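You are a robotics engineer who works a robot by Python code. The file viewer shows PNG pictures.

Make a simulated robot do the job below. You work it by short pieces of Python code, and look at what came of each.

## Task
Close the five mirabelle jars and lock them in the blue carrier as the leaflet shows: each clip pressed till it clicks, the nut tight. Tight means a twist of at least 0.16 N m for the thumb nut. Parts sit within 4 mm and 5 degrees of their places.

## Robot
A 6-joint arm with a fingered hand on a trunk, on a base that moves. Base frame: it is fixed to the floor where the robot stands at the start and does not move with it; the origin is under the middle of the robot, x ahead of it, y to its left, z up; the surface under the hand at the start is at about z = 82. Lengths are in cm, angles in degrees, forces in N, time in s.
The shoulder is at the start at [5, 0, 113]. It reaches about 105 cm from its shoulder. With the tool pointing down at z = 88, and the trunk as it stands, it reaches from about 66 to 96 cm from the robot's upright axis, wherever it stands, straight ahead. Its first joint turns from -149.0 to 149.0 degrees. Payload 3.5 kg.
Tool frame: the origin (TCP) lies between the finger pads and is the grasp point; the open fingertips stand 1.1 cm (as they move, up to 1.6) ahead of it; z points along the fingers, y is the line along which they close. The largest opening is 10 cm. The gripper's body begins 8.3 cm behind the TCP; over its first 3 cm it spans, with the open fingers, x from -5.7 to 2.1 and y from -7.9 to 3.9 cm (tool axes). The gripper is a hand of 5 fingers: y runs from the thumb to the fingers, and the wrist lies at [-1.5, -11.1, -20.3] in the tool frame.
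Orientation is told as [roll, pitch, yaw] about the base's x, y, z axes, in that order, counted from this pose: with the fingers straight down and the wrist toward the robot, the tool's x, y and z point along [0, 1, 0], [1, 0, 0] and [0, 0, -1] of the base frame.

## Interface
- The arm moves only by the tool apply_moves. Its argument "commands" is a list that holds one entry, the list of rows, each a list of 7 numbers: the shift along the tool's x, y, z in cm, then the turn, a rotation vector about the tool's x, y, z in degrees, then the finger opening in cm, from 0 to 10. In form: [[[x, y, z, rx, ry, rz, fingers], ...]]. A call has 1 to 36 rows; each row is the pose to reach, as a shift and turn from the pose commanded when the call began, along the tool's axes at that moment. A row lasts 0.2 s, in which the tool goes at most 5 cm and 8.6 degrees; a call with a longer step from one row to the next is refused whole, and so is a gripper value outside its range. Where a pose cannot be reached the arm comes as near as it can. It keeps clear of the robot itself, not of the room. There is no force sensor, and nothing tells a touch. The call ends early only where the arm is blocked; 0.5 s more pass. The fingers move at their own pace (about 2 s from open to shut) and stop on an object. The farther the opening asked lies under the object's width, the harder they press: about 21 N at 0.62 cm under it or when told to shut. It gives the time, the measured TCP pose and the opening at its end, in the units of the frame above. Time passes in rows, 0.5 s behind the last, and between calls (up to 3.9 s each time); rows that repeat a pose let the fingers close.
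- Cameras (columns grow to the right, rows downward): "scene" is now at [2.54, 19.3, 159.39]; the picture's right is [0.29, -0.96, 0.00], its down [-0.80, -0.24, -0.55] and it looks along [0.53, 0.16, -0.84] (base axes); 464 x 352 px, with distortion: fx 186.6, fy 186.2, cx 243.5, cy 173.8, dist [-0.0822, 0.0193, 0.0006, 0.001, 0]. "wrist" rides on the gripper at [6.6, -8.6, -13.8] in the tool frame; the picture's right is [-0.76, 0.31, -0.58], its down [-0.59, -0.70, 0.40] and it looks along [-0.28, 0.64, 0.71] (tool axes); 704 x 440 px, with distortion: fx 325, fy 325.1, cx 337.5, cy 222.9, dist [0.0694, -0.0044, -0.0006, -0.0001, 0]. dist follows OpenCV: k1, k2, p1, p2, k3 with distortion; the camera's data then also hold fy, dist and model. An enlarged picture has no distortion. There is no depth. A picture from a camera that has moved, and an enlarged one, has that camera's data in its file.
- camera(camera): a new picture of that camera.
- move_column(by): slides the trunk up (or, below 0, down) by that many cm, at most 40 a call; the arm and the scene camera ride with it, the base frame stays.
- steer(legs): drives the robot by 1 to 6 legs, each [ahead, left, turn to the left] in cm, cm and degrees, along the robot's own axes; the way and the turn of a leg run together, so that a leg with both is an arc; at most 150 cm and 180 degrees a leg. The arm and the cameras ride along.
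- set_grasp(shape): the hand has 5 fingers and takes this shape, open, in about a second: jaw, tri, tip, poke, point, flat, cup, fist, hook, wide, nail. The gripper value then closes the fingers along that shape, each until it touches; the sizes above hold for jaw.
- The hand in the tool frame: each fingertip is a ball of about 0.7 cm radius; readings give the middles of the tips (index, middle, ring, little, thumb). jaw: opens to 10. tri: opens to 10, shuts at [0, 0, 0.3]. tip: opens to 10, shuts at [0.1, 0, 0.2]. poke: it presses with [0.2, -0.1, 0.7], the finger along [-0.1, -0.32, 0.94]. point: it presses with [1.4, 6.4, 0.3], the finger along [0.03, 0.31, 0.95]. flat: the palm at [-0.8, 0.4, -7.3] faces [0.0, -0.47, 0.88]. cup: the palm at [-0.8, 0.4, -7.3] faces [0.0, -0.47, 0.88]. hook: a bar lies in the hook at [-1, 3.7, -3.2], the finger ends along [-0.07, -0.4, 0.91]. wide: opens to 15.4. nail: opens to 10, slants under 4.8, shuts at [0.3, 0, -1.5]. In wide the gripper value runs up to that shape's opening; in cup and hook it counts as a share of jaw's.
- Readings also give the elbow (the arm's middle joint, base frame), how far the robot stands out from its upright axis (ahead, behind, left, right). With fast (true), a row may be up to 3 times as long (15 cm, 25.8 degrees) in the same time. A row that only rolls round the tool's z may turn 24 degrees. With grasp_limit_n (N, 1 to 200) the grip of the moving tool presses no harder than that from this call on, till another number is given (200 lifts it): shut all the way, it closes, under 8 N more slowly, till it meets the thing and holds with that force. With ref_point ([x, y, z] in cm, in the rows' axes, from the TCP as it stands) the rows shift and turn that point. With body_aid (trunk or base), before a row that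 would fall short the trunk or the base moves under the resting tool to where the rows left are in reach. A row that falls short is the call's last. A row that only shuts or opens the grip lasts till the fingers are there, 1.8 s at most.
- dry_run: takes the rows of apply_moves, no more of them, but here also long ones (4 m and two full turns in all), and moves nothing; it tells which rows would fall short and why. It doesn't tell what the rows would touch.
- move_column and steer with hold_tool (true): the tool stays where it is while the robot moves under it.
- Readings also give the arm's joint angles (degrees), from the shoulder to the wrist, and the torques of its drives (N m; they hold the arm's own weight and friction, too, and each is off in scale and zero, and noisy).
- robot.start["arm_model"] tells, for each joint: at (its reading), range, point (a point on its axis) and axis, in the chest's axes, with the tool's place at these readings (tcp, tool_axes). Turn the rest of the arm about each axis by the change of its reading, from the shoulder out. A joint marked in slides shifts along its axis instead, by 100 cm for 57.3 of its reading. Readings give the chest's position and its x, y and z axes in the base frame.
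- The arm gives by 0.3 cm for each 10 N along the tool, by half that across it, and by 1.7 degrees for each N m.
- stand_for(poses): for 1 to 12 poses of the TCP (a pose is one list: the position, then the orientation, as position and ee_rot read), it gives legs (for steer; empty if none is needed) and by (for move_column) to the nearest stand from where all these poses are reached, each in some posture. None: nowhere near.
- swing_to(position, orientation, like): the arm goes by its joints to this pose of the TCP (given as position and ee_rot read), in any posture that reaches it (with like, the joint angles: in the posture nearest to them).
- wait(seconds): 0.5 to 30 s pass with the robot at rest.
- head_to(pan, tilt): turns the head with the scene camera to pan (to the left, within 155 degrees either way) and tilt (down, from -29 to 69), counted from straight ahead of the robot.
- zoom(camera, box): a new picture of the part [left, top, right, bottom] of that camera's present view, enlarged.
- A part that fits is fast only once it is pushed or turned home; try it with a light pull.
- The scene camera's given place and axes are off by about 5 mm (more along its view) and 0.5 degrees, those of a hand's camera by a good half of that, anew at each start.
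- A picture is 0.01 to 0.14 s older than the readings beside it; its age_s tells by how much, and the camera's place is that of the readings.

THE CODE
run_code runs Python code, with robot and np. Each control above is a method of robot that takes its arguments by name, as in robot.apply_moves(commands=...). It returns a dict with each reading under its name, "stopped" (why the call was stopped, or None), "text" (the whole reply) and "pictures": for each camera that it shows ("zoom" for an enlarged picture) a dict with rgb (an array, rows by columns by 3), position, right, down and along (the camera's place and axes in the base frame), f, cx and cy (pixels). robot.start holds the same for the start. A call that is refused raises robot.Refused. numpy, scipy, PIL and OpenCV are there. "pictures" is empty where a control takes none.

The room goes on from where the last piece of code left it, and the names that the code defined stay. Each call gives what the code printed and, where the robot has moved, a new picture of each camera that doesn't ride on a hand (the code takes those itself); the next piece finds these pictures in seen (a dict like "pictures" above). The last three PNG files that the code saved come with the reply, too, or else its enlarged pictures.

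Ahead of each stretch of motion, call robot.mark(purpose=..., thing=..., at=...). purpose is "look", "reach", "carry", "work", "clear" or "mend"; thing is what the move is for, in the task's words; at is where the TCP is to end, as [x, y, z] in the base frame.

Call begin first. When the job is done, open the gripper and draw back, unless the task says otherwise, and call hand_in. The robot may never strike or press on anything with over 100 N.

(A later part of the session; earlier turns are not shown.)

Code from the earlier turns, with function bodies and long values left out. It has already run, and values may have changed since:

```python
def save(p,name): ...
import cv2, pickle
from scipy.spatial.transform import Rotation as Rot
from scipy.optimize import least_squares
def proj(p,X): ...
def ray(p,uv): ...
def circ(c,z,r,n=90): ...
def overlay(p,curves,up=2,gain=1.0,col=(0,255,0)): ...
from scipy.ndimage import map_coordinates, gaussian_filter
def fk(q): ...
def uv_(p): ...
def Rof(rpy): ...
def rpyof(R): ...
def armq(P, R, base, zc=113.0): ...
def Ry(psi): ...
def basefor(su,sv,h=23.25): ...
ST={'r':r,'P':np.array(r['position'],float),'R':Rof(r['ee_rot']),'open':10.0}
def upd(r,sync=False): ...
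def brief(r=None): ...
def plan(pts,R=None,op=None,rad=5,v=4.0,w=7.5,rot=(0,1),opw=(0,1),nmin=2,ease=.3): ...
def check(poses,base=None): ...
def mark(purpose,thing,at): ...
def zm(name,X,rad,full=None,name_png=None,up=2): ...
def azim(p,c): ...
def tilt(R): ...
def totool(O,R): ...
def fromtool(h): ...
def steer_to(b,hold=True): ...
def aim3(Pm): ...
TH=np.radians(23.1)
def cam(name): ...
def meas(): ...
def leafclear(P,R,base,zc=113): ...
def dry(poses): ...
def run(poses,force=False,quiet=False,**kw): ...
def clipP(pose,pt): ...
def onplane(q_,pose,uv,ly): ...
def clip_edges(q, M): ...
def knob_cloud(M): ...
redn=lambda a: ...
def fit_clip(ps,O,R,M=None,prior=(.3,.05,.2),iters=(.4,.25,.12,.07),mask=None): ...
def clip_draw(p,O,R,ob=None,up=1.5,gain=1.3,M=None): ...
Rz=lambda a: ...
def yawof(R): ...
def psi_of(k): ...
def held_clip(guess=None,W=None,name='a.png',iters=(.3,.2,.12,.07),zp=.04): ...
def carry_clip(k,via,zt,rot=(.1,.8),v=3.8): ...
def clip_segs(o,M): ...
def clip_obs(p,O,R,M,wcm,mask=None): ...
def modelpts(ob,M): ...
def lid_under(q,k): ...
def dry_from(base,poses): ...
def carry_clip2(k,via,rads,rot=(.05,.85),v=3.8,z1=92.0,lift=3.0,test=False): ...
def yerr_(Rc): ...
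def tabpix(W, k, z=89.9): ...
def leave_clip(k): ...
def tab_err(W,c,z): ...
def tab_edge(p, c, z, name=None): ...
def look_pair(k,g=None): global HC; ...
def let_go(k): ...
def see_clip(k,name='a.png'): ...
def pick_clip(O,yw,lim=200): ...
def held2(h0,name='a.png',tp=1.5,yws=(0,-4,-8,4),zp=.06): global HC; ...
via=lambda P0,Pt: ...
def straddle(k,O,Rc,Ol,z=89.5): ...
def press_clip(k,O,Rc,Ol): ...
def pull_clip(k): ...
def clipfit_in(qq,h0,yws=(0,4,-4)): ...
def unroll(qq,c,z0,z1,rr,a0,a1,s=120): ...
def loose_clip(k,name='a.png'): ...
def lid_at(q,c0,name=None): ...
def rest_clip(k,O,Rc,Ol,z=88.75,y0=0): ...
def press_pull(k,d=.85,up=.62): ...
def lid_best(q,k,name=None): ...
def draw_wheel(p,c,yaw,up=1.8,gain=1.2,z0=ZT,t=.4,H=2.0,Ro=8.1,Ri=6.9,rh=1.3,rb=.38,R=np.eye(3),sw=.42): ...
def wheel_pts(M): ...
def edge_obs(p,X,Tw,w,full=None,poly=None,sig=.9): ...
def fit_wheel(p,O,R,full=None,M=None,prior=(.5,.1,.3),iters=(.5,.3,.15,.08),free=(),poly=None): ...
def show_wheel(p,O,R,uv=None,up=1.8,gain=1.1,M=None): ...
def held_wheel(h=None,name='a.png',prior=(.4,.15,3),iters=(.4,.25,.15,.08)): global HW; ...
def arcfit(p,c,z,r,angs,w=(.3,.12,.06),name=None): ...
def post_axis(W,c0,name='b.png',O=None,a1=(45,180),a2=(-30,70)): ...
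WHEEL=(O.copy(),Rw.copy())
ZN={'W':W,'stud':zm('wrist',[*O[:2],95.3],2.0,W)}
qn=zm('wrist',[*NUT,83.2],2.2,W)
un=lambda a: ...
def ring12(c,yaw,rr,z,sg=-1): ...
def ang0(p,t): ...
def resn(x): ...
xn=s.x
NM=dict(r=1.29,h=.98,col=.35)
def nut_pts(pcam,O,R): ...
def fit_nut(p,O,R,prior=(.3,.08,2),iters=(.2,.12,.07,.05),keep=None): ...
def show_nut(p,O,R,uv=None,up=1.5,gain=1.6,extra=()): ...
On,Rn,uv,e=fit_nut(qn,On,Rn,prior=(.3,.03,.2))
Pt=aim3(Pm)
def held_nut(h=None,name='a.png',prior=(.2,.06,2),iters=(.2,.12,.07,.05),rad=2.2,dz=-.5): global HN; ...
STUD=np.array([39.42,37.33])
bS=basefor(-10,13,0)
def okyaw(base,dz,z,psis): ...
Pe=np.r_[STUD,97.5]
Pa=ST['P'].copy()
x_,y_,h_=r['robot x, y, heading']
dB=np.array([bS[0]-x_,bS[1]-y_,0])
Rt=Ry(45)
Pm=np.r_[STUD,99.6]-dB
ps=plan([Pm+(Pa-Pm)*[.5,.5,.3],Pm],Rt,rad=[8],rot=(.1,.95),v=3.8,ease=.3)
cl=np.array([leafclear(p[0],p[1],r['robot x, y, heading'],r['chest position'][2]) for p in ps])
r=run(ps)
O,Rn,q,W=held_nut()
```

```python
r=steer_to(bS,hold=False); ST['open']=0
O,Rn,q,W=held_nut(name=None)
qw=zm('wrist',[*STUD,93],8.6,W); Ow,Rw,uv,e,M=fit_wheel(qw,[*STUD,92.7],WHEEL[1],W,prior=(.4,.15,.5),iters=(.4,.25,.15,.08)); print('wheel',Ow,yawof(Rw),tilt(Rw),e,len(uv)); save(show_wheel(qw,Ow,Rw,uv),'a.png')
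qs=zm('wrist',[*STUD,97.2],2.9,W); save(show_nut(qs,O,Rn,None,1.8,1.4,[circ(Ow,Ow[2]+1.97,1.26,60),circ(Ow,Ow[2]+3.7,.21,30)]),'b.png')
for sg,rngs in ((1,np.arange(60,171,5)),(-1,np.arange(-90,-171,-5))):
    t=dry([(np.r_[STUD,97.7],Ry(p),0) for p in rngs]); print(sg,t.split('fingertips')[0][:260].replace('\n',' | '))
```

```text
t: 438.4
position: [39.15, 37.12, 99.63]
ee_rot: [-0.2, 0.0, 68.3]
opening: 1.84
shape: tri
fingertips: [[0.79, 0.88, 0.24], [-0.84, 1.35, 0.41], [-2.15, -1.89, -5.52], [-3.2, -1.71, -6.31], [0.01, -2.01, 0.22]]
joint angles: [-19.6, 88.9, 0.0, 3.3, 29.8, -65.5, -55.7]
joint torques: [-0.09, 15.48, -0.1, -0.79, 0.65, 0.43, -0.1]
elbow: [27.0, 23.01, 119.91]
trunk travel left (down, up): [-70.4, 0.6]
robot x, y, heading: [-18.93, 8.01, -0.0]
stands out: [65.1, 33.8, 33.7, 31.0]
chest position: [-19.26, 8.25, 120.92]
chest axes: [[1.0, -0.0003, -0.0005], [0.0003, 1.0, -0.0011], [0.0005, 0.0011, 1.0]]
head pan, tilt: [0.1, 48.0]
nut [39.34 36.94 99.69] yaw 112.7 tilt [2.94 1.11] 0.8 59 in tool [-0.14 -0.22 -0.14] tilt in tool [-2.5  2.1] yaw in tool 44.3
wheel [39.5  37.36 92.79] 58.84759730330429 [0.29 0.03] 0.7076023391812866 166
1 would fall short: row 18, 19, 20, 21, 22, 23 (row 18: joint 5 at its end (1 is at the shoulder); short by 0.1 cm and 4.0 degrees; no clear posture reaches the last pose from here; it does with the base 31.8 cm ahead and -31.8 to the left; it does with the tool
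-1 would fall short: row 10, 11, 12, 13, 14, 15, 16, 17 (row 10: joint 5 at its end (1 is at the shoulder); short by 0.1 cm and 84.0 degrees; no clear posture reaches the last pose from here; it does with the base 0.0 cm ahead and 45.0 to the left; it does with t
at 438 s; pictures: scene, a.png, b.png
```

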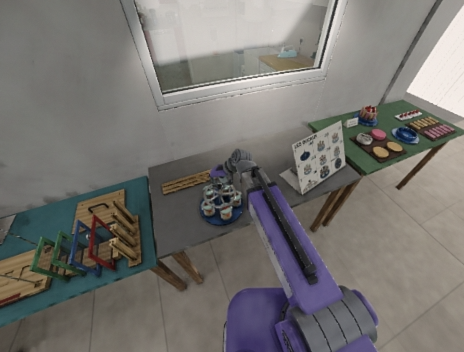

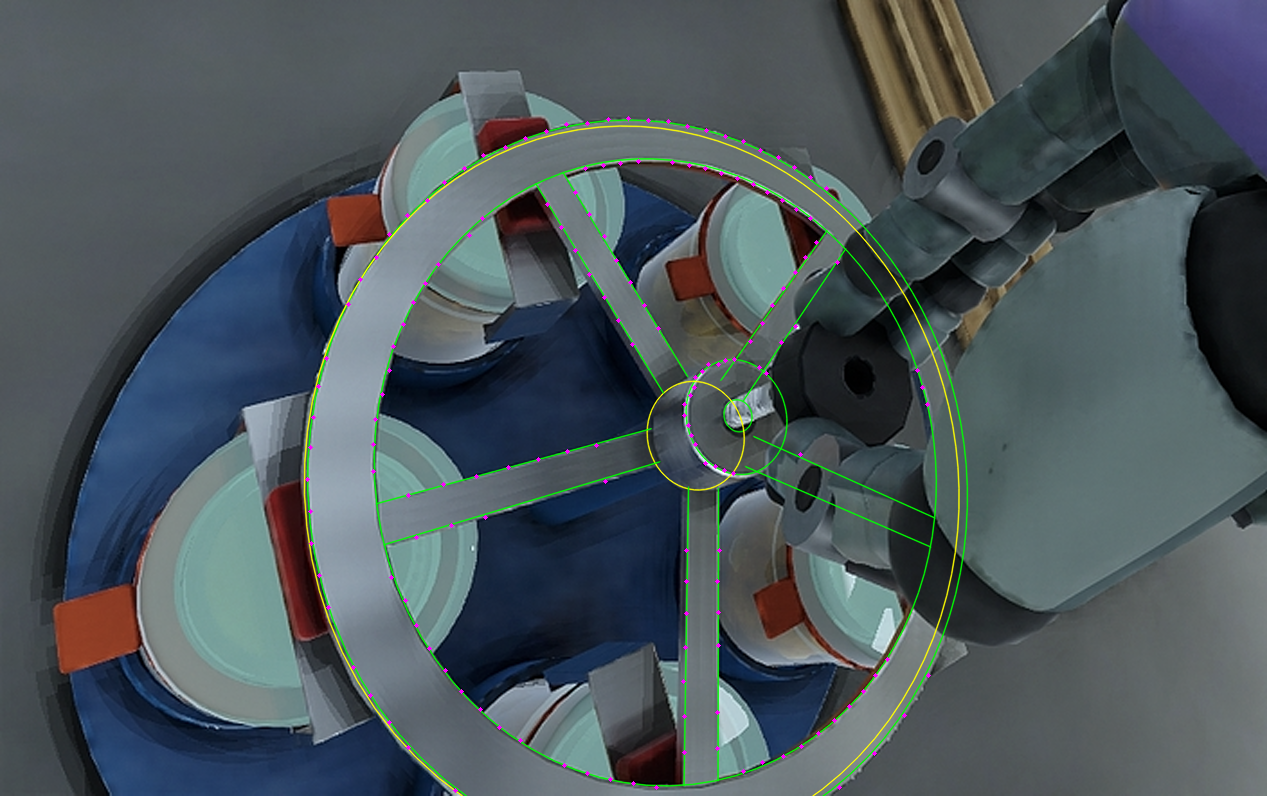

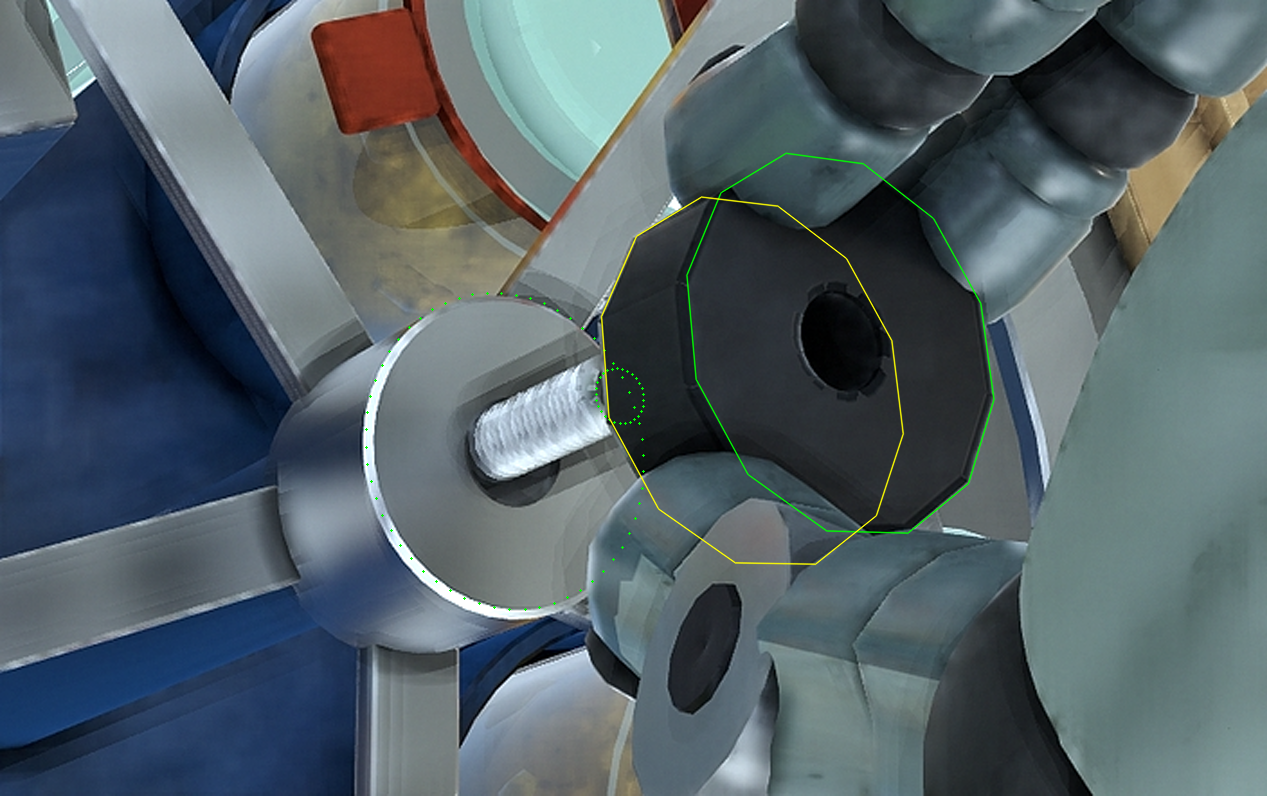

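```python
def stud_lat(p,c,z0,z1,r=.3):
    c=np.array(c[:2],float); d=c-p['position'][:2]; d/=np.linalg.norm(d); n=np.array([-d[1],d[0]]); out=[]
    for w in (.2,.1):
        off=[]
        for s in (-1,1):
            zz=np.linspace(z0,z1,14); X=np.c_[np.tile(c+s*r*n,(14,1)),zz]; uv,N,sc,ok=edge_obs(p,X,np.tile([0,0,1.],(14,1)),w,sig=2.0)
            dd=ray(p,uv[ok]); t=((c-p['position'][:2])@d)/(dd[:,:2]@d); off.append(np.median((p['position'][:2]+dd[:,:2]*t[:,None]-c)@n))
        c=c+n*(off[0]+off[1])/2
    return c,n,off[1]-off[0]
def hub_c(p,c,z,a=(-80,80)):
    return arcfit(p,c,z,1.26,azim(p,c)+np.linspace(*a,50),w=(.15,.07,.05))
A_=[];b_=[]
for p,Ow_ in ((ZN['stud'],WHEEL[0]),(qs,Ow)):
    cs,n,wd=stud_lat(p,Ow_,Ow_[2]+2.3,Ow_[2]+3.1)
    ch,f,uv,e=arcfit(p,Ow_,Ow_[2]+1.93,1.29,azim(p,Ow_)+np.r_[np.linspace(-110,-80,12),np.linspace(80,110,12)],w=(.15,.07))
    print('stud-wheel lateral',round((cs-Ow_[:2])@n,3),'stud-hub',round((cs-ch)@n,3),'width',round(wd,2),'n',n)
    A_.append(n); b_.append((cs-Ow_[:2])@n)
SOFF=np.linalg.solve(np.array(A_),np.array(b_)); print('stud offset from the wheel centre',SOFF)
qq=zm('wrist',O+[0,0,-.4],1.7,W); O,Rn,uv,e=fit_nut(qq,O,Rn,prior=(.2,.06,2),iters=(.1,.06,.04)); print(O,tilt(Rn),e); save(show_nut(qq,O,Rn,uv,1.8,2.5),'a.png')
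```

```text
stud-wheel lateral 0.03 stud-hub 0.027 width 0.67 n [0.71 0.71]
stud-wheel lateral 0.055 stud-hub 0.107 width 0.57 n [-0.51  0.86]
stud offset from the wheel centre [-0.01  0.06]
[39.33 36.94 99.7 ] [3.15 1.38] 0.8596491228070176
at 438 s; pictures: a.png
```

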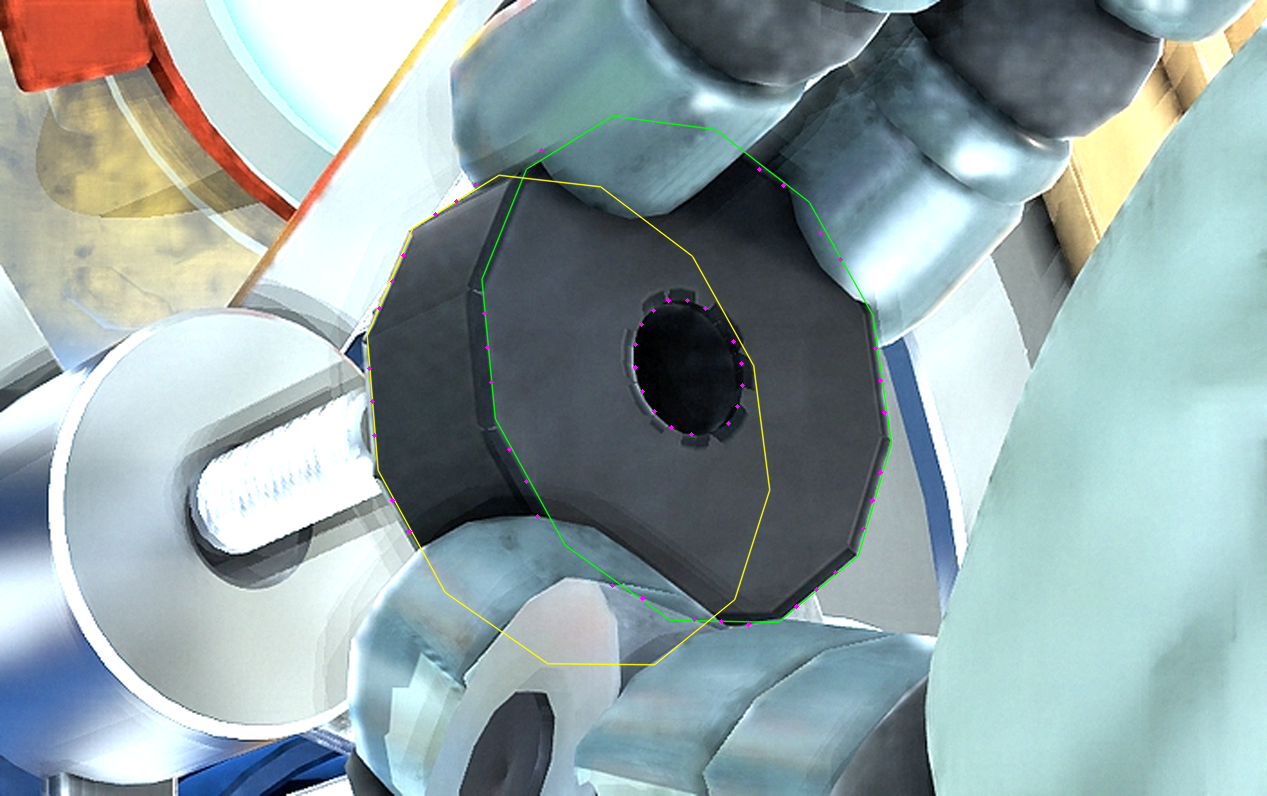

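```python
SOFF=np.array([-.03,.08])
def nut_pts(pcam,O,R):
    P=[];Tn=[]; c=R.T@(pcam-O); cor=ring12((0,0),0,NM['r'],0,1)
    for i in range(12):
        a,b=cor[i],cor[(i+1)%12]; n=(a+b)/2; vis=(c-n)[:2]@n[:2]>0
        for f in (.2,.4,.6,.8):
            P.append(a+(b-a)*f-[0,0,NM['h'] if vis else .02]); Tn.append((b-a)/np.linalg.norm(b-a))
    for a in np.radians(np.arange(0,360,15)): P.append([.315*np.cos(a),.315*np.sin(a),-.03]); Tn.append([-np.sin(a),np.cos(a),0])
    return np.array(P),np.array(Tn)
o_,r_,uv,e=fit_nut(qn,On,Rz(15.8),prior=(.3,.06,3),iters=(.1,.06,.04)); print('on the table (should be level)',o_,tilt(r_),e); TB=np.array(tilt(r_))
O,Rn,uv,e=fit_nut(qq,O,Rz(yawof(Rn)),prior=(.2,.06,2),iters=(.1,.06,.04)); print(O,tilt(Rn),e); HN=totool(O,Rn); print(HN[0],np.degrees(HN[1][:2,2]))
```

```text
on the table (should be level) [93.07  7.11 83.64] [ 0.05 -0.64] 0.8026315789473685
[39.37 36.94 99.61] [ 1.76 -0.33] 0.8305084745762712
[-0.17 -0.2  -0.07] [-1.91  0.36]
at 438 s; pictures: none, as the robot has not moved
```

```python
HN=(np.array([-.15,-.22,-.12]),HN[1])
def look_nut(name='a.png',wheel=True,g=None):
    global HN,WHEEL
    O,Rn,q,W=held_nut(g,name=None,prior=(.15,.04,1.5),iters=(.15,.08,.05),rad=1.7,dz=-.3)
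    Ow=WHEEL[0]
    if wheel:
        qw=zm('wrist',[*STUD,93],8.6,W); Ow,Rw,uv,e,M=fit_wheel(qw,[*STUD,92.75],WHEEL[1],W,prior=(.4,.15,.5),iters=(.4,.25,.15,.08)); print('wheel',Ow,round(yawof(Rw),1),tilt(Rw),round(e,2),len(uv),'| nut-wheel',np.round(O-Ow,2)); WHEEL=(Ow,Rw)
    qs=zm('wrist',O+[0,0,-1.5],2.6,W); save(show_nut(qs,O,Rn,None,1.6,1.6,[circ(Ow,Ow[2]+1.97,1.26,60),circ(Ow[:2]+SOFF,Ow[2]+3.7,.21,30)]),name)
    return O,Rn,Ow,qs,W
Pm,Rm=meas(); Rt=Rz(90)@Rot.from_rotvec(np.cross(Rn[:,2],[0,0,1.])*.5).as_matrix()@ST['R']
Ot=np.r_[Ow[:2]+SOFF,Ow[2]+3.7+1.35+.35]; Pt=aim3(Ot-Rt@HN[0]); print(Pt,rpyof(Rt))
mark('carry','thumb nut',Pt-[0,0,.5])
r=run(plan([Pt],Rt,v=2,w=8.3,ease=.25))
O,Rn,Ow,qs,W=look_nut()
cs,n,wd=stud_lat(qs,Ow[:2]+SOFF,Ow[2]+2.15,Ow[2]+2.5); print('stud lateral vs nut',round((cs-O[:2])@n,3),wd,n)
```

```text
[39.07 37.31 98.15] [ -1.08  -0.17 158.3 ]
t 441.5 pos [39.17, 37.27, 98.07] rot [-1.2, -0.3, 158.4] open 1.85 | cmd [39.07 37.31 98.15] [ -1.08  -0.17 158.3 ] | stop None q [-22.0, 87.9, 0.0, 12.2, 28.0, -113.5, -131.5] tq [0.01, 17.63, -0.4, -1.54, 0.52, -0.63, -0.12] zc 121.06
nut [39.41 37.34 98.21] yaw -155.8 tilt [0.3  0.51] 0.88 55 in tool [-0.15 -0.24 -0.14] tilt in tool [-1.7  0.3] yaw in tool -314.2
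wheel [39.51 37.24 92.76] 59.3 [0.16 0.14] 0.84 147 | nut-wheel [-0.1   0.1   5.45]
stud lateral vs nut -0.031 0.49942856134280345 [-0.88 -0.47]
at 442 s; pictures: scene, a.png
```

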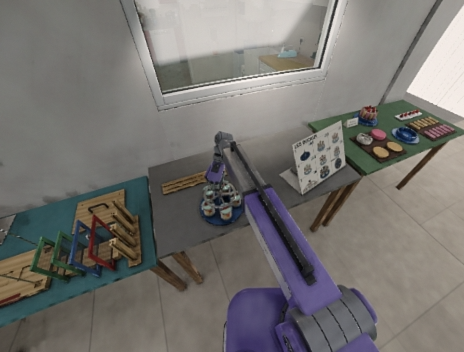

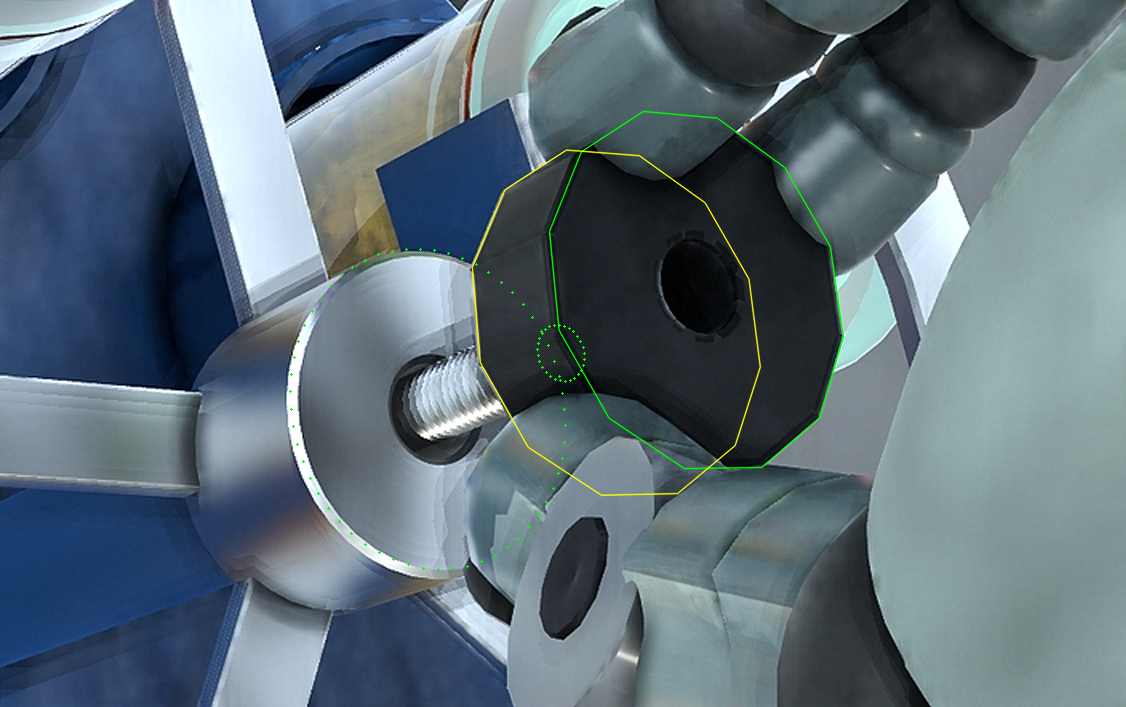

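```python
Pa=ST['P'].copy(); d=np.array([.05,0,0]); Ra=ST['R']; mark('carry','thumb nut',Pa+d-[0,0,.7])
r=run([(Pa+d-[0,0,z],Ra,0) for z in (.15,.35,.55,.7)]); print(r['fingertips'])
O,Rn,Ow,qs,W=look_nut()
```

```text
t 443.0 pos [39.25, 37.35, 97.27] rot [-1.2, -0.4, 158.3] open 1.85 | cmd [39.12 37.31 97.45] [ -1.08  -0.17 158.3 ] | stop None q [-22.0, 87.3, 0.0, 12.3, 27.9, -113.0, -131.6] tq [-0.11, 18.08, -0.19, -1.87, 0.55, -0.52, -0.15] zc 121.06
[[0.79, 0.88, 0.24], [-0.99, 1.18, 0.27], [-2.15, -1.89, -5.52], [-3.2, -1.71, -6.31], [-0.12, -2.01, 0.2]]
nut [39.47 37.4  97.46] yaw -155.0 tilt [0.45 0.15] 0.87 55 in tool [-0.14 -0.24 -0.16] tilt in tool [-1.4  0. ] yaw in tool -313.4
wheel [39.52 37.29 92.75] 58.9 [0.27 0.2 ] 0.79 140 | nut-wheel [-0.05  0.11  4.71]
at 443 s; pictures: scene, a.png
```

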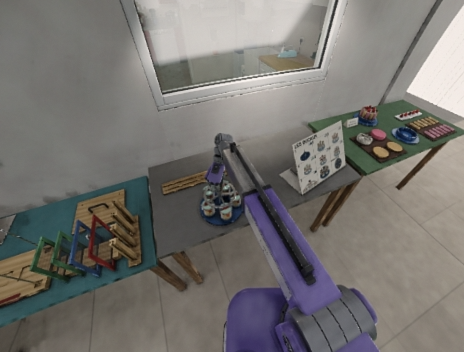

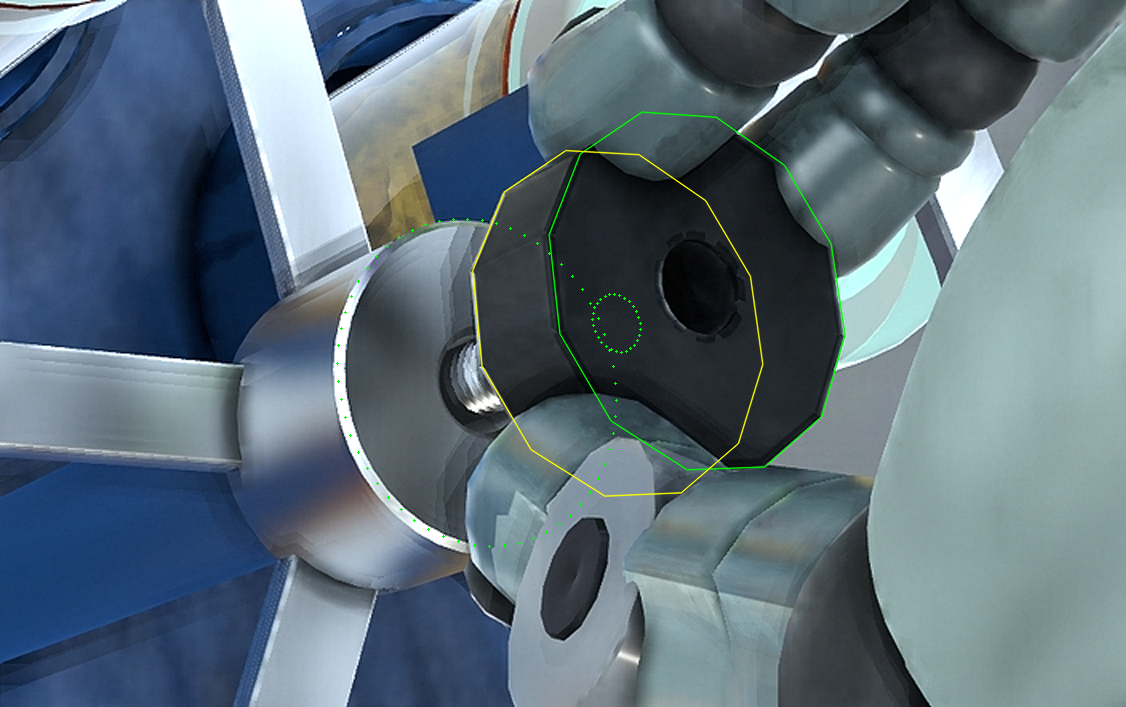

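```python
Pa=ST['P'].copy(); Ra=ST['R']; mark('carry','thumb nut',Pa-[0,0,.5])
r=run([(Pa-[0,0,z],Ra,0) for z in (.2,.4,.5)]); print(r['fingertips'])
O,Rn,Ow,qs,W=look_nut()
```

```text
t 443.8 pos [39.21, 37.18, 96.96] rot [-1.2, -0.4, 158.3] open 1.85 | cmd [39.12 37.31 96.95] [ -1.08  -0.17 158.3 ] | stop None q [-22.0, 87.0, 0.0, 12.3, 27.8, -112.7, -131.8] tq [0.06, 17.54, 0.15, -2.17, 0.55, -0.46, -0.2] zc 121.06
[[0.79, 0.88, 0.24], [-0.99, 1.18, 0.27], [-2.15, -1.89, -5.52], [-3.2, -1.71, -6.31], [-0.12, -2.01, 0.2]]
nut [39.36 37.35 97.09] yaw -155.6 tilt [-0.31  0.14] 0.83 55 in tool [-0.14 -0.24 -0.18] tilt in tool [-1.2  0.7] yaw in tool -314.0
wheel [39.41 37.29 92.71] 59.0 [0.1  0.18] 0.84 139 | nut-wheel [-0.05  0.06  4.38]
at 444 s; pictures: scene, a.png
```

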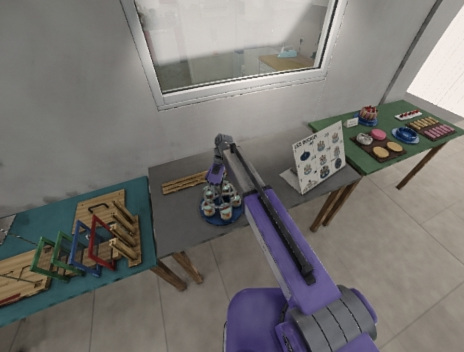

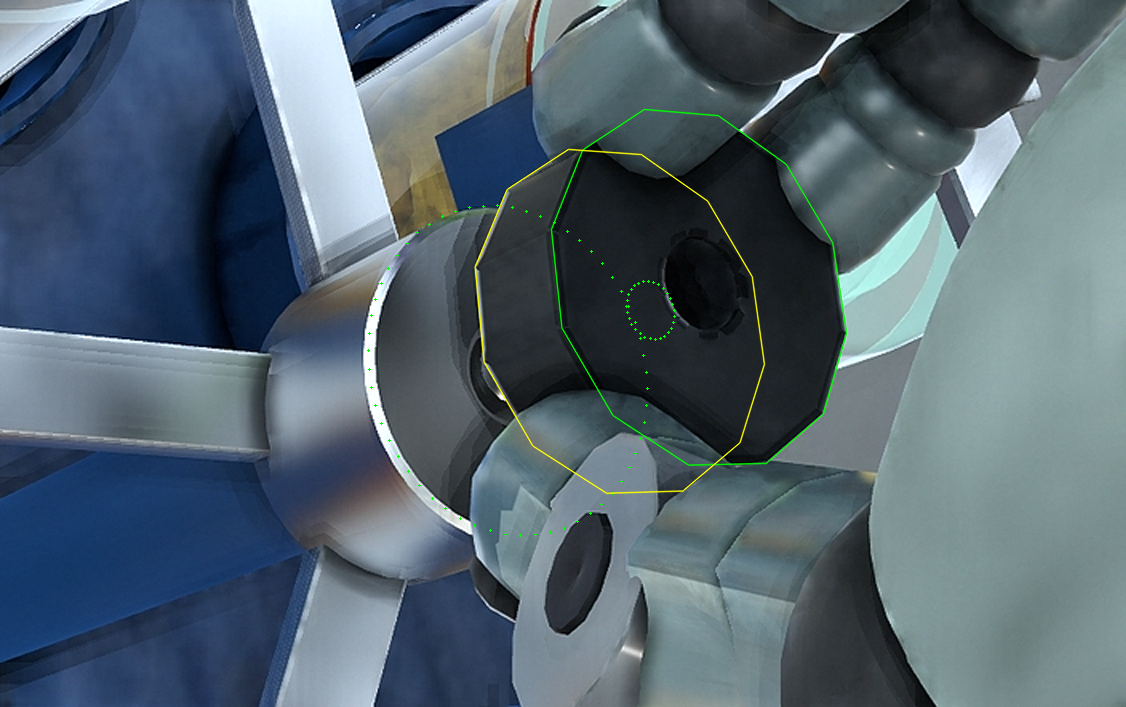

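```python
Pa=ST['P'].copy(); Ra=ST['R']; mark('carry','thumb nut',Pa-[0,0,.5])
r=run([(Pa-[0,0,z],Ra,0) for z in (.2,.4,.5)]); print(r['fingertips'])
O,Rn,Ow,qs,W=look_nut()
```

```text
t 444.6 pos [39.14, 37.35, 96.42] rot [-1.2, -0.4, 158.3] open 1.85 | cmd [39.12 37.31 96.45] [ -1.08  -0.17 158.3 ] | stop None q [-22.0, 86.6, 0.0, 12.3, 27.8, -112.3, -132.0] tq [-0.96, 16.66, 0.07, -2.98, 0.5, -0.56, -0.09] zc 121.07
[[0.79, 0.88, 0.24], [-0.99, 1.18, 0.27], [-2.15, -1.89, -5.52], [-3.2, -1.71, -6.31], [-0.12, -2.01, 0.2]]
nut [39.52 37.36 96.75] yaw -155.7 tilt [-1.36  0.57] 0.88 53 in tool [-0.11 -0.33 -0.27] tilt in tool [-1.2  1.8] yaw in tool -314.1
wheel [39.56 37.34 92.76] 59.0 [0.13 0.05] 0.87 145 | nut-wheel [-0.04  0.02  3.99]
at 445 s; pictures: scene, a.png
```

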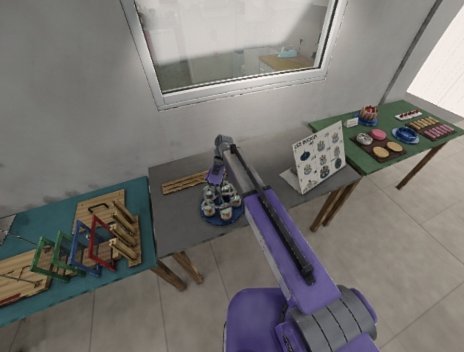

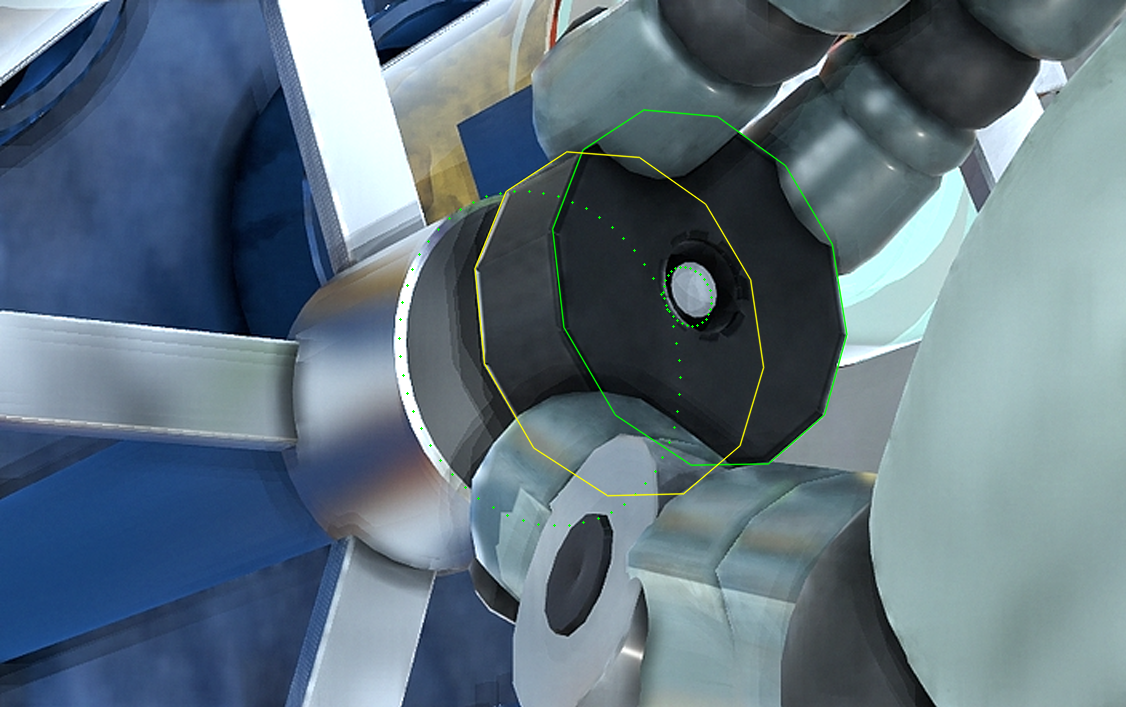

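```python
Pa=ST['P'].copy(); Ra=ST['R']; mark('work','thumb nut',Pa-[0,0,.3])
r=run([(Pa+[0,.02,-z],Ra,0) for z in (.15,.3)]); print(r['fingertips'])
O,Rn,Ow,qs,W=look_nut(g=(np.array([-.14,-.25,-.2]),HN[1]))
```

```text
t 445.1 pos [39.27, 37.33, 96.43] rot [-1.2, -0.4, 158.4] open 1.89 | cmd [39.12 37.33 96.15] [ -1.08  -0.17 158.3 ] | stop None q [-22.0, 86.5, 0.0, 12.3, 27.7, -112.2, -132.0] tq [-0.49, 13.31, -0.28, -3.45, 0.28, -0.17, -0.19] zc 121.08
[[0.79, 0.83, 0.26], [-0.96, 1.26, 0.24], [-2.15, -1.89, -5.52], [-3.2, -1.71, -6.31], [-0.12, -2.01, 0.2]]
nut [39.4  37.41 96.84] yaw -156.4 tilt [-1.62  0.71] 0.78 53 in tool [-0.09 -0.28 -0.36] tilt in tool [-1.2  2.2] yaw in tool -314.7
wheel [39.43 37.39 92.84] 58.8 [0.11 0.17] 0.83 141 | nut-wheel [-0.04  0.02  3.99]
at 445 s; pictures: scene, a.png
```

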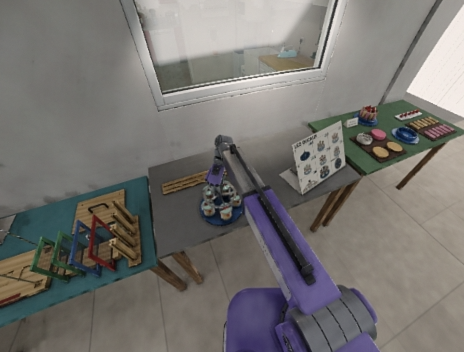

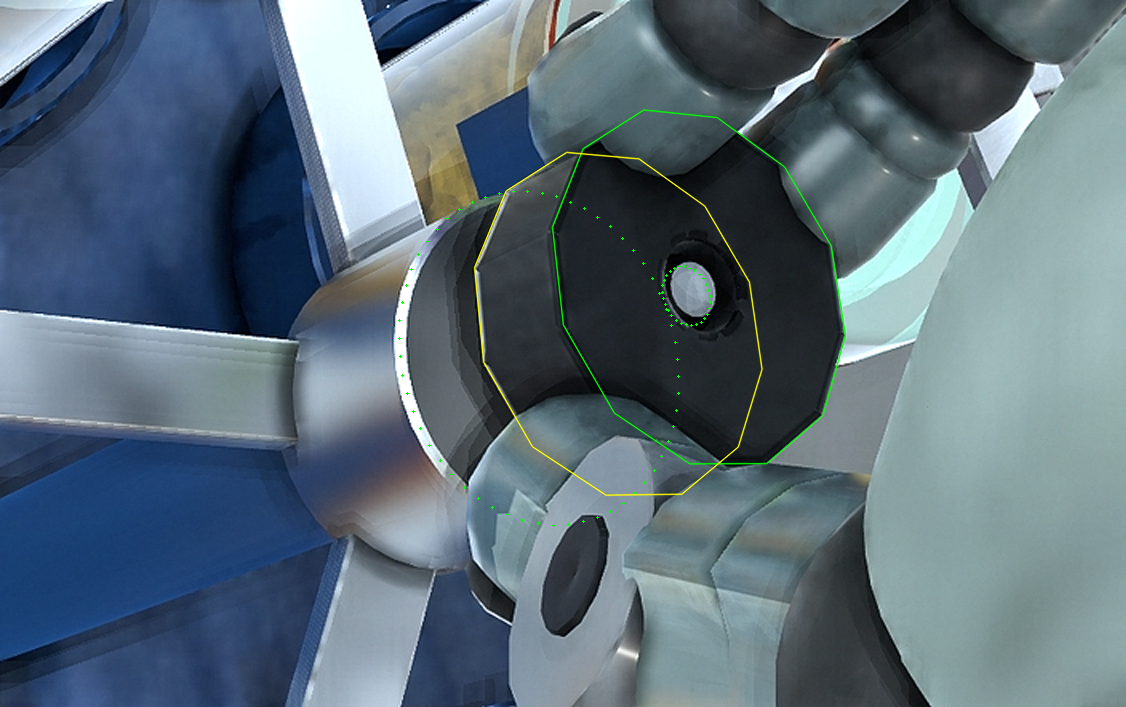

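```python
def arc(dpsi,dz=0,op=None,w=8.0,ease=.15,h=None,shift=(0,0),opw=(0,1)):
    h=np.array([HN[0][0],HN[0][1],0]) if h is None else np.asarray(h)
    Pa,Ra,o0=ST['P'].copy(),ST['R'].copy(),ST['open']; ax=Pa+Ra@h; o1=o0 if op is None else op
    for N in range(2,80):
        tt=np.linspace(0,1,401); vel=np.minimum(1,np.minimum(tt,1-tt)/ease+.15) if ease else np.ones(401)
        cum=np.r_[0,np.cumsum((vel[1:]+vel[:-1])/2)]; f=np.interp(np.arange(N+1)/N,tt,cum/cum[-1])
        if abs(dpsi)*np.diff(f).max()<=w: break
    out=[]
    for g in f[1:]:
        Rr=Rz(dpsi*g)@Ra; out.append((ax-Rr@h+[shift[0]*g,shift[1]*g,dz*g],Rr,o0+(o1-o0)*np.clip((g-opw[0])/(opw[1]-opw[0]),0,1)))
    return out
HN=(np.array([-.14,-.25,-.22]),HN[1])
mark('work','thumb nut',ST['P']-[0,0,.6])
ps=arc(-125,dz=0.0,w=7.5); print(len(ps)); r=run(ps); print(r['fingertips'])
O,Rn,Ow,qs,W=look_nut()
```

```text
19
t 449.1 pos [39.65, 37.51, 96.23] rot [-1.0, 0.0, 33.5] open 1.65 | cmd [39.54 37.62 96.15] [-1.08 -0.17 33.3 ] | stop None q [-26.2, 85.1, 0.0, 1.5, 4.9, -48.3, -9.8] tq [-1.25, 11.84, 0.19, -1.98, 0.1, 0.38, -0.07] zc 120.88
[[0.82, 0.86, 0.27], [-0.78, 1.26, 0.35], [-2.15, -1.89, -5.52], [-3.2, -1.71, -6.31], [-0.01, -2.01, 0.17]]
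nut [39.41 37.35 96.54] yaw 78.0 tilt [3.85 0.4 ] 0.8 50 in tool [-0.04 -0.27 -0.36] tilt in tool [-2.8  3.4] yaw in tool 44.5
wheel [39.35 37.27 92.75] 58.1 [0.75 0.14] 0.76 131 | nut-wheel [0.06 0.08 3.78]
at 449 s; pictures: scene, a.png
```

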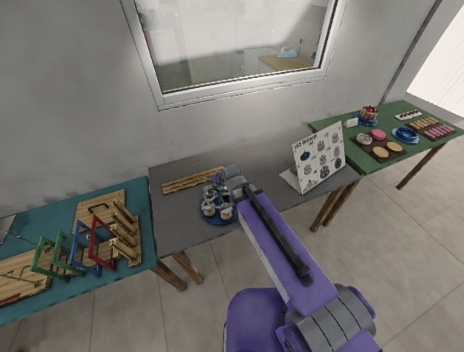

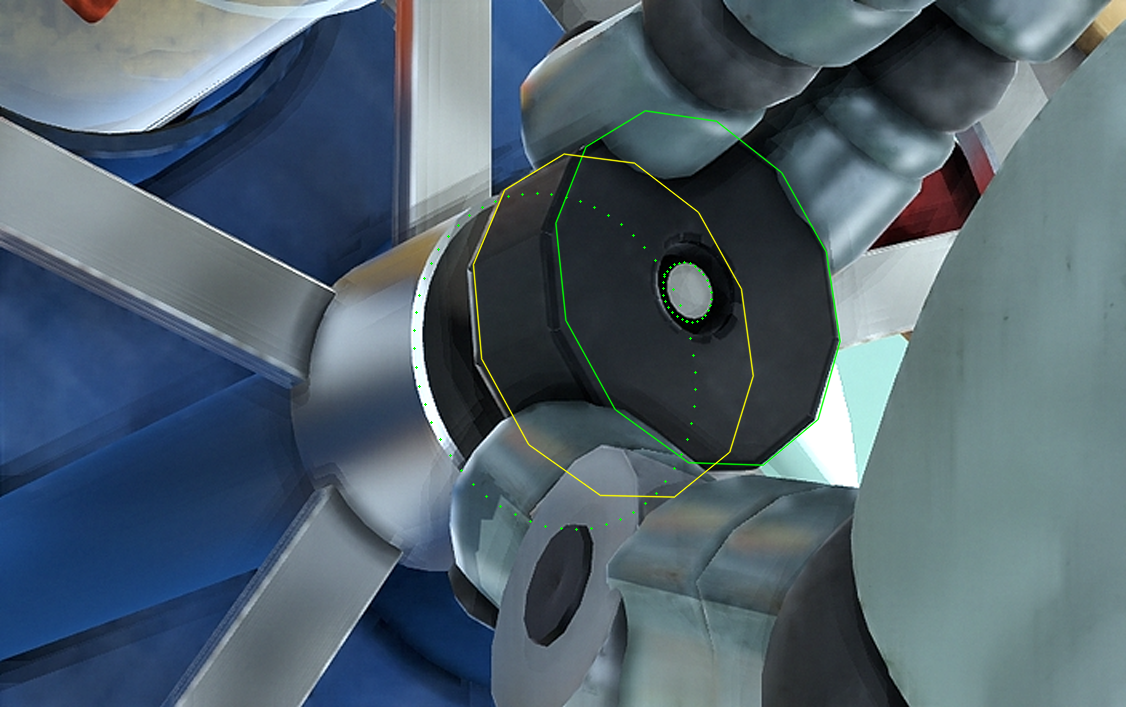

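```python
def nut_state(W=None,name='a.png'):
    # level nut on the stud: height of the stud's tip above the nut's top, from one wrist zoom
    global NS
    W=W or cam('wrist'); P,R=meas(); O=np.r_[STUD,NS['z']]
    if NS.get('held',True): O=P+R@NS['h']
    q=zm('wrist',O+[0,0,-.3],1.7,W); best=None
    for y in (0,10,20):
        o_,r_,uv,e=fit_nut(q,O,Rz(rpyof(R)[2]+44.5+y),prior=(.3,.02,.05),iters=(.2,.12,.07,.04)); 
        if best is None or e*len(uv)>best[0]: best=(e*len(uv),o_,r_,uv,e)
    _,O,Rn,uv,e=best
    # tip of the stud: slide a small circle along the axis
    g=gaussian_filter(q['rgb'].astype(float).mean(2),1.0); hs=np.arange(-.5,1.0,.005); sc=[]
    a=np.linspace(0,2*np.pi,48,endpoint=False)
    for hgt in hs:
        v=[]
        for rr in (.17,.225):
            u=proj(q,np.c_[O[0]+rr*np.cos(a),O[1]+rr*np.sin(a),np.full(48,O[2]+hgt)]); v.append(map_coordinates(g,[u[:,1],u[:,0]],order=1))
        sc.append(np.abs(v[0]-v[1]).clip(0,40).mean())
    hgt=hs[int(np.argmax(gaussian_filter(np.array(sc),3)))]
    it=totool(O,Rn)[0]; print('nut',O,'yaw in tool',round((yawof(Rn)-rpyof(R)[2])%30,1),'fit',round(e,2),len(uv),'in tool',it,'| tip above top',round(hgt,3))
    save(show_nut(q,O,Rn,uv,1.5,1.8,[circ(O,O[2]+hgt,.2,30)]),name); NS['z']=O[2]; NS['tip']=hgt
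    return O,Rn,it,hgt,W
NS=dict(z=96.6,h=np.array([-.12,-.26,-.27]))
O,Rn,it,hg,W=nut_state(W,'b.png')
HN=(np.array([-.12,-.26,-.22]),HN[1])
mark('work','thumb nut',ST['P']-[0,0,.5])
ps=arc(-135,dz=-.05,w=7.5); r=run(ps); print(r['fingertips'])
O,Rn,it,hg,W=nut_state()
```

```text
nut [39.41 37.34 96.46] yaw in tool 15.7 fit 0.84 56 in tool [-0.06 -0.28 -0.29] | tip above top -0.085
t 453.7 pos [39.36, 37.14, 96.25] rot [-1.0, -0.1, -101.6] open 1.94 | cmd [39.45 37.1  96.1 ] [  -1.08   -0.17 -101.7 ] | stop None q [-36.2, 86.3, 0.0, 11.5, -25.5, -113.8, 132.8] tq [-0.05, 16.27, -0.03, -3.28, -0.26, -0.68, -0.07] zc 120.85
[[0.77, 0.91, 0.2], [-0.93, 1.2, 0.19], [-2.15, -1.89, -5.52], [-3.2, -1.71, -6.31], [-0.01, -2.01, 0.17]]
nut [39.45 37.38 96.52] yaw in tool 14.9 fit 0.79 62 in tool [-0.03 -0.28 -0.35] | tip above top -0.055
at 454 s; pictures: scene, b.png, a.png
```

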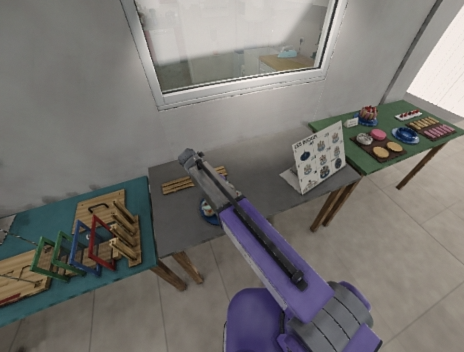

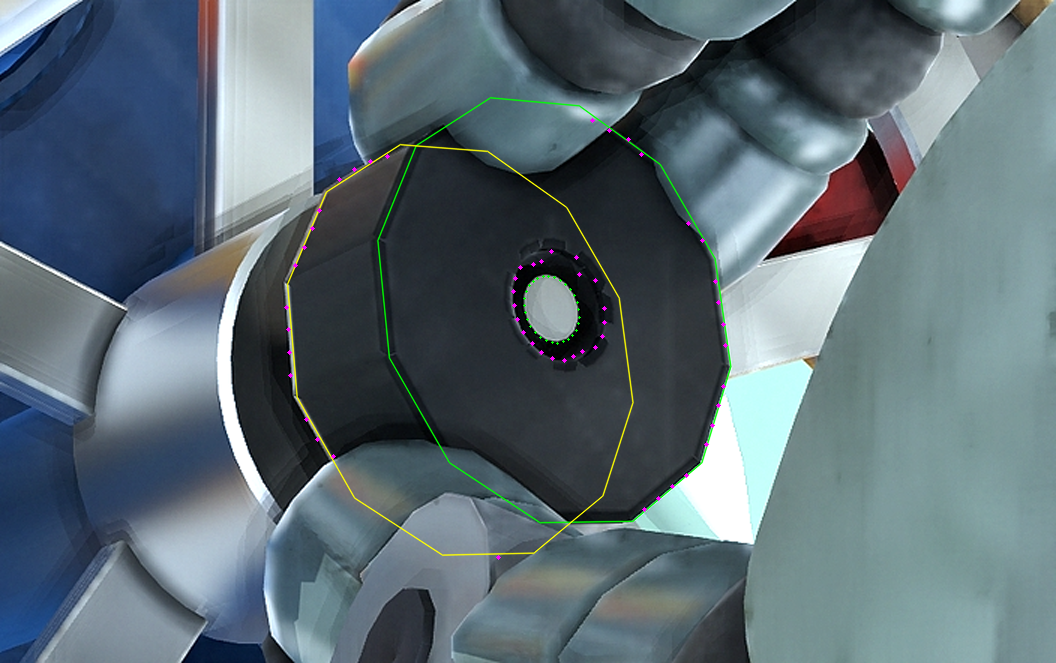

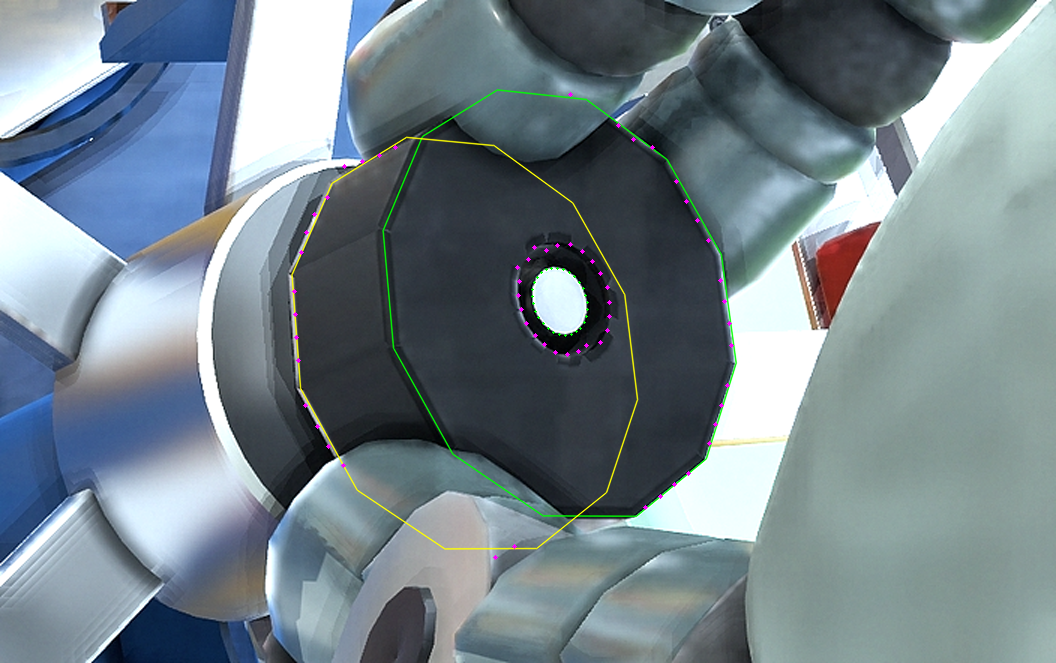

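```python
def psi_now(): return (rpyof(ST['R'])[2]-np.degrees(TH)+180)%360-180
AX=(ST['P']+ST['R']@np.array([-.12,-.26,0]))[:2]; print('axis in command terms',AX,psi_now())
HG=np.array([-.06,-.24,0])
def prof(d,w,ease=.15):
    for N in range(2,80):
        tt=np.linspace(0,1,401); vel=np.minimum(1,np.minimum(tt,1-tt)/ease+.15)
        cum=np.r_[0,np.cumsum((vel[1:]+vel[:-1])/2)]; f=np.interp(np.arange(N+1)/N,tt,cum/cum[-1])
        if abs(d)*np.diff(f).max()<=w: return f[1:]
def pose_at(psi,z,op): Rr=Ry(psi); return (np.r_[AX,z]-Rr@HG,Rr,op)
def wind_back(z,to=141,op=3.9):
    p0=psi_now(); z0=ST['P'][2]; mark('reach','thumb nut',np.r_[AX,z])
    pre=[(ST['P'],ST['R'],op)] if False else []
    ps=[pose_at(p0,z0,op),pose_at(p0,(z0+z)/2,op),pose_at(p0+2,z,op)]
    mid=[pose_at(p0+2+(to-p0-2)*g,z,op) for g in prof(to-p0-2,15,.2)]
    try: return run(ps+mid,quiet=True)
    except robot.Refused as e:
        print('refused:',str(e)[:200]); mid=[pose_at(p0+2+(to-p0-2)*g,z,op) for g in prof(to-p0-2,8.4,.08)]
        return run(ps+mid,quiet=True)
def stroke(to=-126,lim=10,close=True,push=.05,w=8.0):
    p0=psi_now(); z0=ST['P'][2]; mark('work','thumb nut',np.r_[AX,z0-.07])
    if close: run([(ST['P'],ST['R'],0.0)],quiet=True,grasp_limit_n=lim)
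    return run([pose_at(p0+(to-p0)*g,z0-push*min(1,4*g)+g*(to-p0)/3600,0.0) for g in prof(to-p0,w,.06)],grasp_limit_n=lim)
r=wind_back(96.3); brief(); O,Rn,it,hg,W=nut_state(name='b.png')
```

```text
axis in command terms [39.38 37.38] -124.7986697838717
Traceback (most recent call last):
  File "code200", line 23, in <module>
    r=wind_back(96.3); brief(); O,Rn,it,hg,W=nut_state(name='b.png')
  File "code200", line 15, in wind_back
    try: return run(ps+mid,quiet=True)
                ~~~^^^^^^^^^^^^^^^^^^^
  File "code71", line 4, in run
    if not ok and not force: raise RuntimeError('out of reach %s %s'%(lo,hi))
                             ^^^^^^^^^^^^^^^^^^^^^^^^^^^^^^^^^^^^^^^^^^^^^^^^
RuntimeError: out of reach [  50.2  -114.54  -37.12 -135.88] [ 70.16 -48.16  36.9  133.88]
at 454 s; pictures: none, as the robot has not moved
```

```python
r=wind_back(96.3,to=139); brief(); O,Rn,it,hg,W=nut_state(name='b.png'); print(r['fingertips'])
```

```text
Traceback (most recent call last):
  File "code201", line 1, in <module>
    r=wind_back(96.3,to=139); brief(); O,Rn,it,hg,W=nut_state(name='b.png'); print(r['fingertips'])
  File "code200", line 15, in wind_back
    try: return run(ps+mid,quiet=True)
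                ~~~^^^^^^^^^^^^^^^^^^^
  File "code71", line 8, in run
    if 'every row is in reach' not in t and not force: raise RuntimeError(t)
                                                       ^^^^^^^^^^^^^^^^^^^^^
RuntimeError: would fall short: row 17, 18, 19, 20, 21, 22, 23, 24 (row 17: joint 5 at its end (1 is at the shoulder); short by 0.2 cm and 172.0 degrees; another posture of the arm reaches the last pose; with body_aid the robot looks for a place from which the rows are in reach)
fingertips at the last pose, as now bent (base frame): [[38.1, 37.0, 96.0], [38.3, 38.7, 95.9], [41.7, 38.9, 101.7], [41.8, 40.0, 102.5], [41.1, 36.8, 96.0]]
at 454 s; pictures: scene
```

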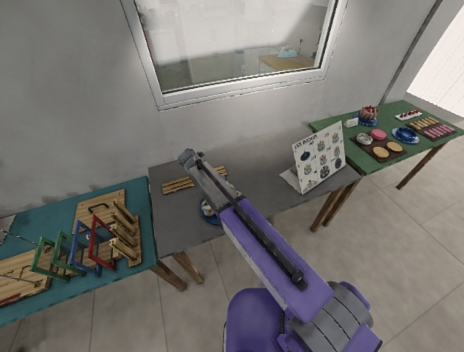

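```python
def rows_of(poses):
    out=[]; prev=np.zeros(3)
    for P,R,o in poses:
        rv=np.degrees(Rot.from_matrix(ST['R'].T@R).as_rotvec()); n=np.linalg.norm(rv)
        if n>1e-6:
            alt=rv*(n-360)/n
            if np.linalg.norm(alt-prev)<np.linalg.norm(rv-prev): rv=alt
        prev=rv; out.append([*map(float,ST['R'].T@(P-ST['P'])),*map(float,rv),float(o)])
    return out
r=wind_back(96.3,to=139); brief(); O,Rn,it,hg,W=nut_state(name='b.png'); print(r['fingertips'])
```

```text
t 458.9 pos [39.19, 37.48, 96.18] rot [0.1, 0.0, 162.1] open 4.12 | cmd [39.14 37.39 96.3 ] [  0.    0.  162.1] | stop None q [-22.9, 86.5, 0.0, 12.6, 25.4, -113.9, -134.6] tq [-0.42, 18.93, -0.02, -2.34, 0.48, -0.66, -0.03] zc 120.85
nut [39.37 37.44 96.69] yaw in tool 20.6 fit 0.91 70 in tool [-0.   -0.32 -0.47] | tip above top -0.05
[[0.91, 2.67, 0.33], [-0.87, 2.6, 0.3], [-2.31, -1.69, -4.14], [-3.29, -1.65, -4.95], [-0.14, -2.84, 0.21]]
at 459 s; pictures: scene, b.png
```

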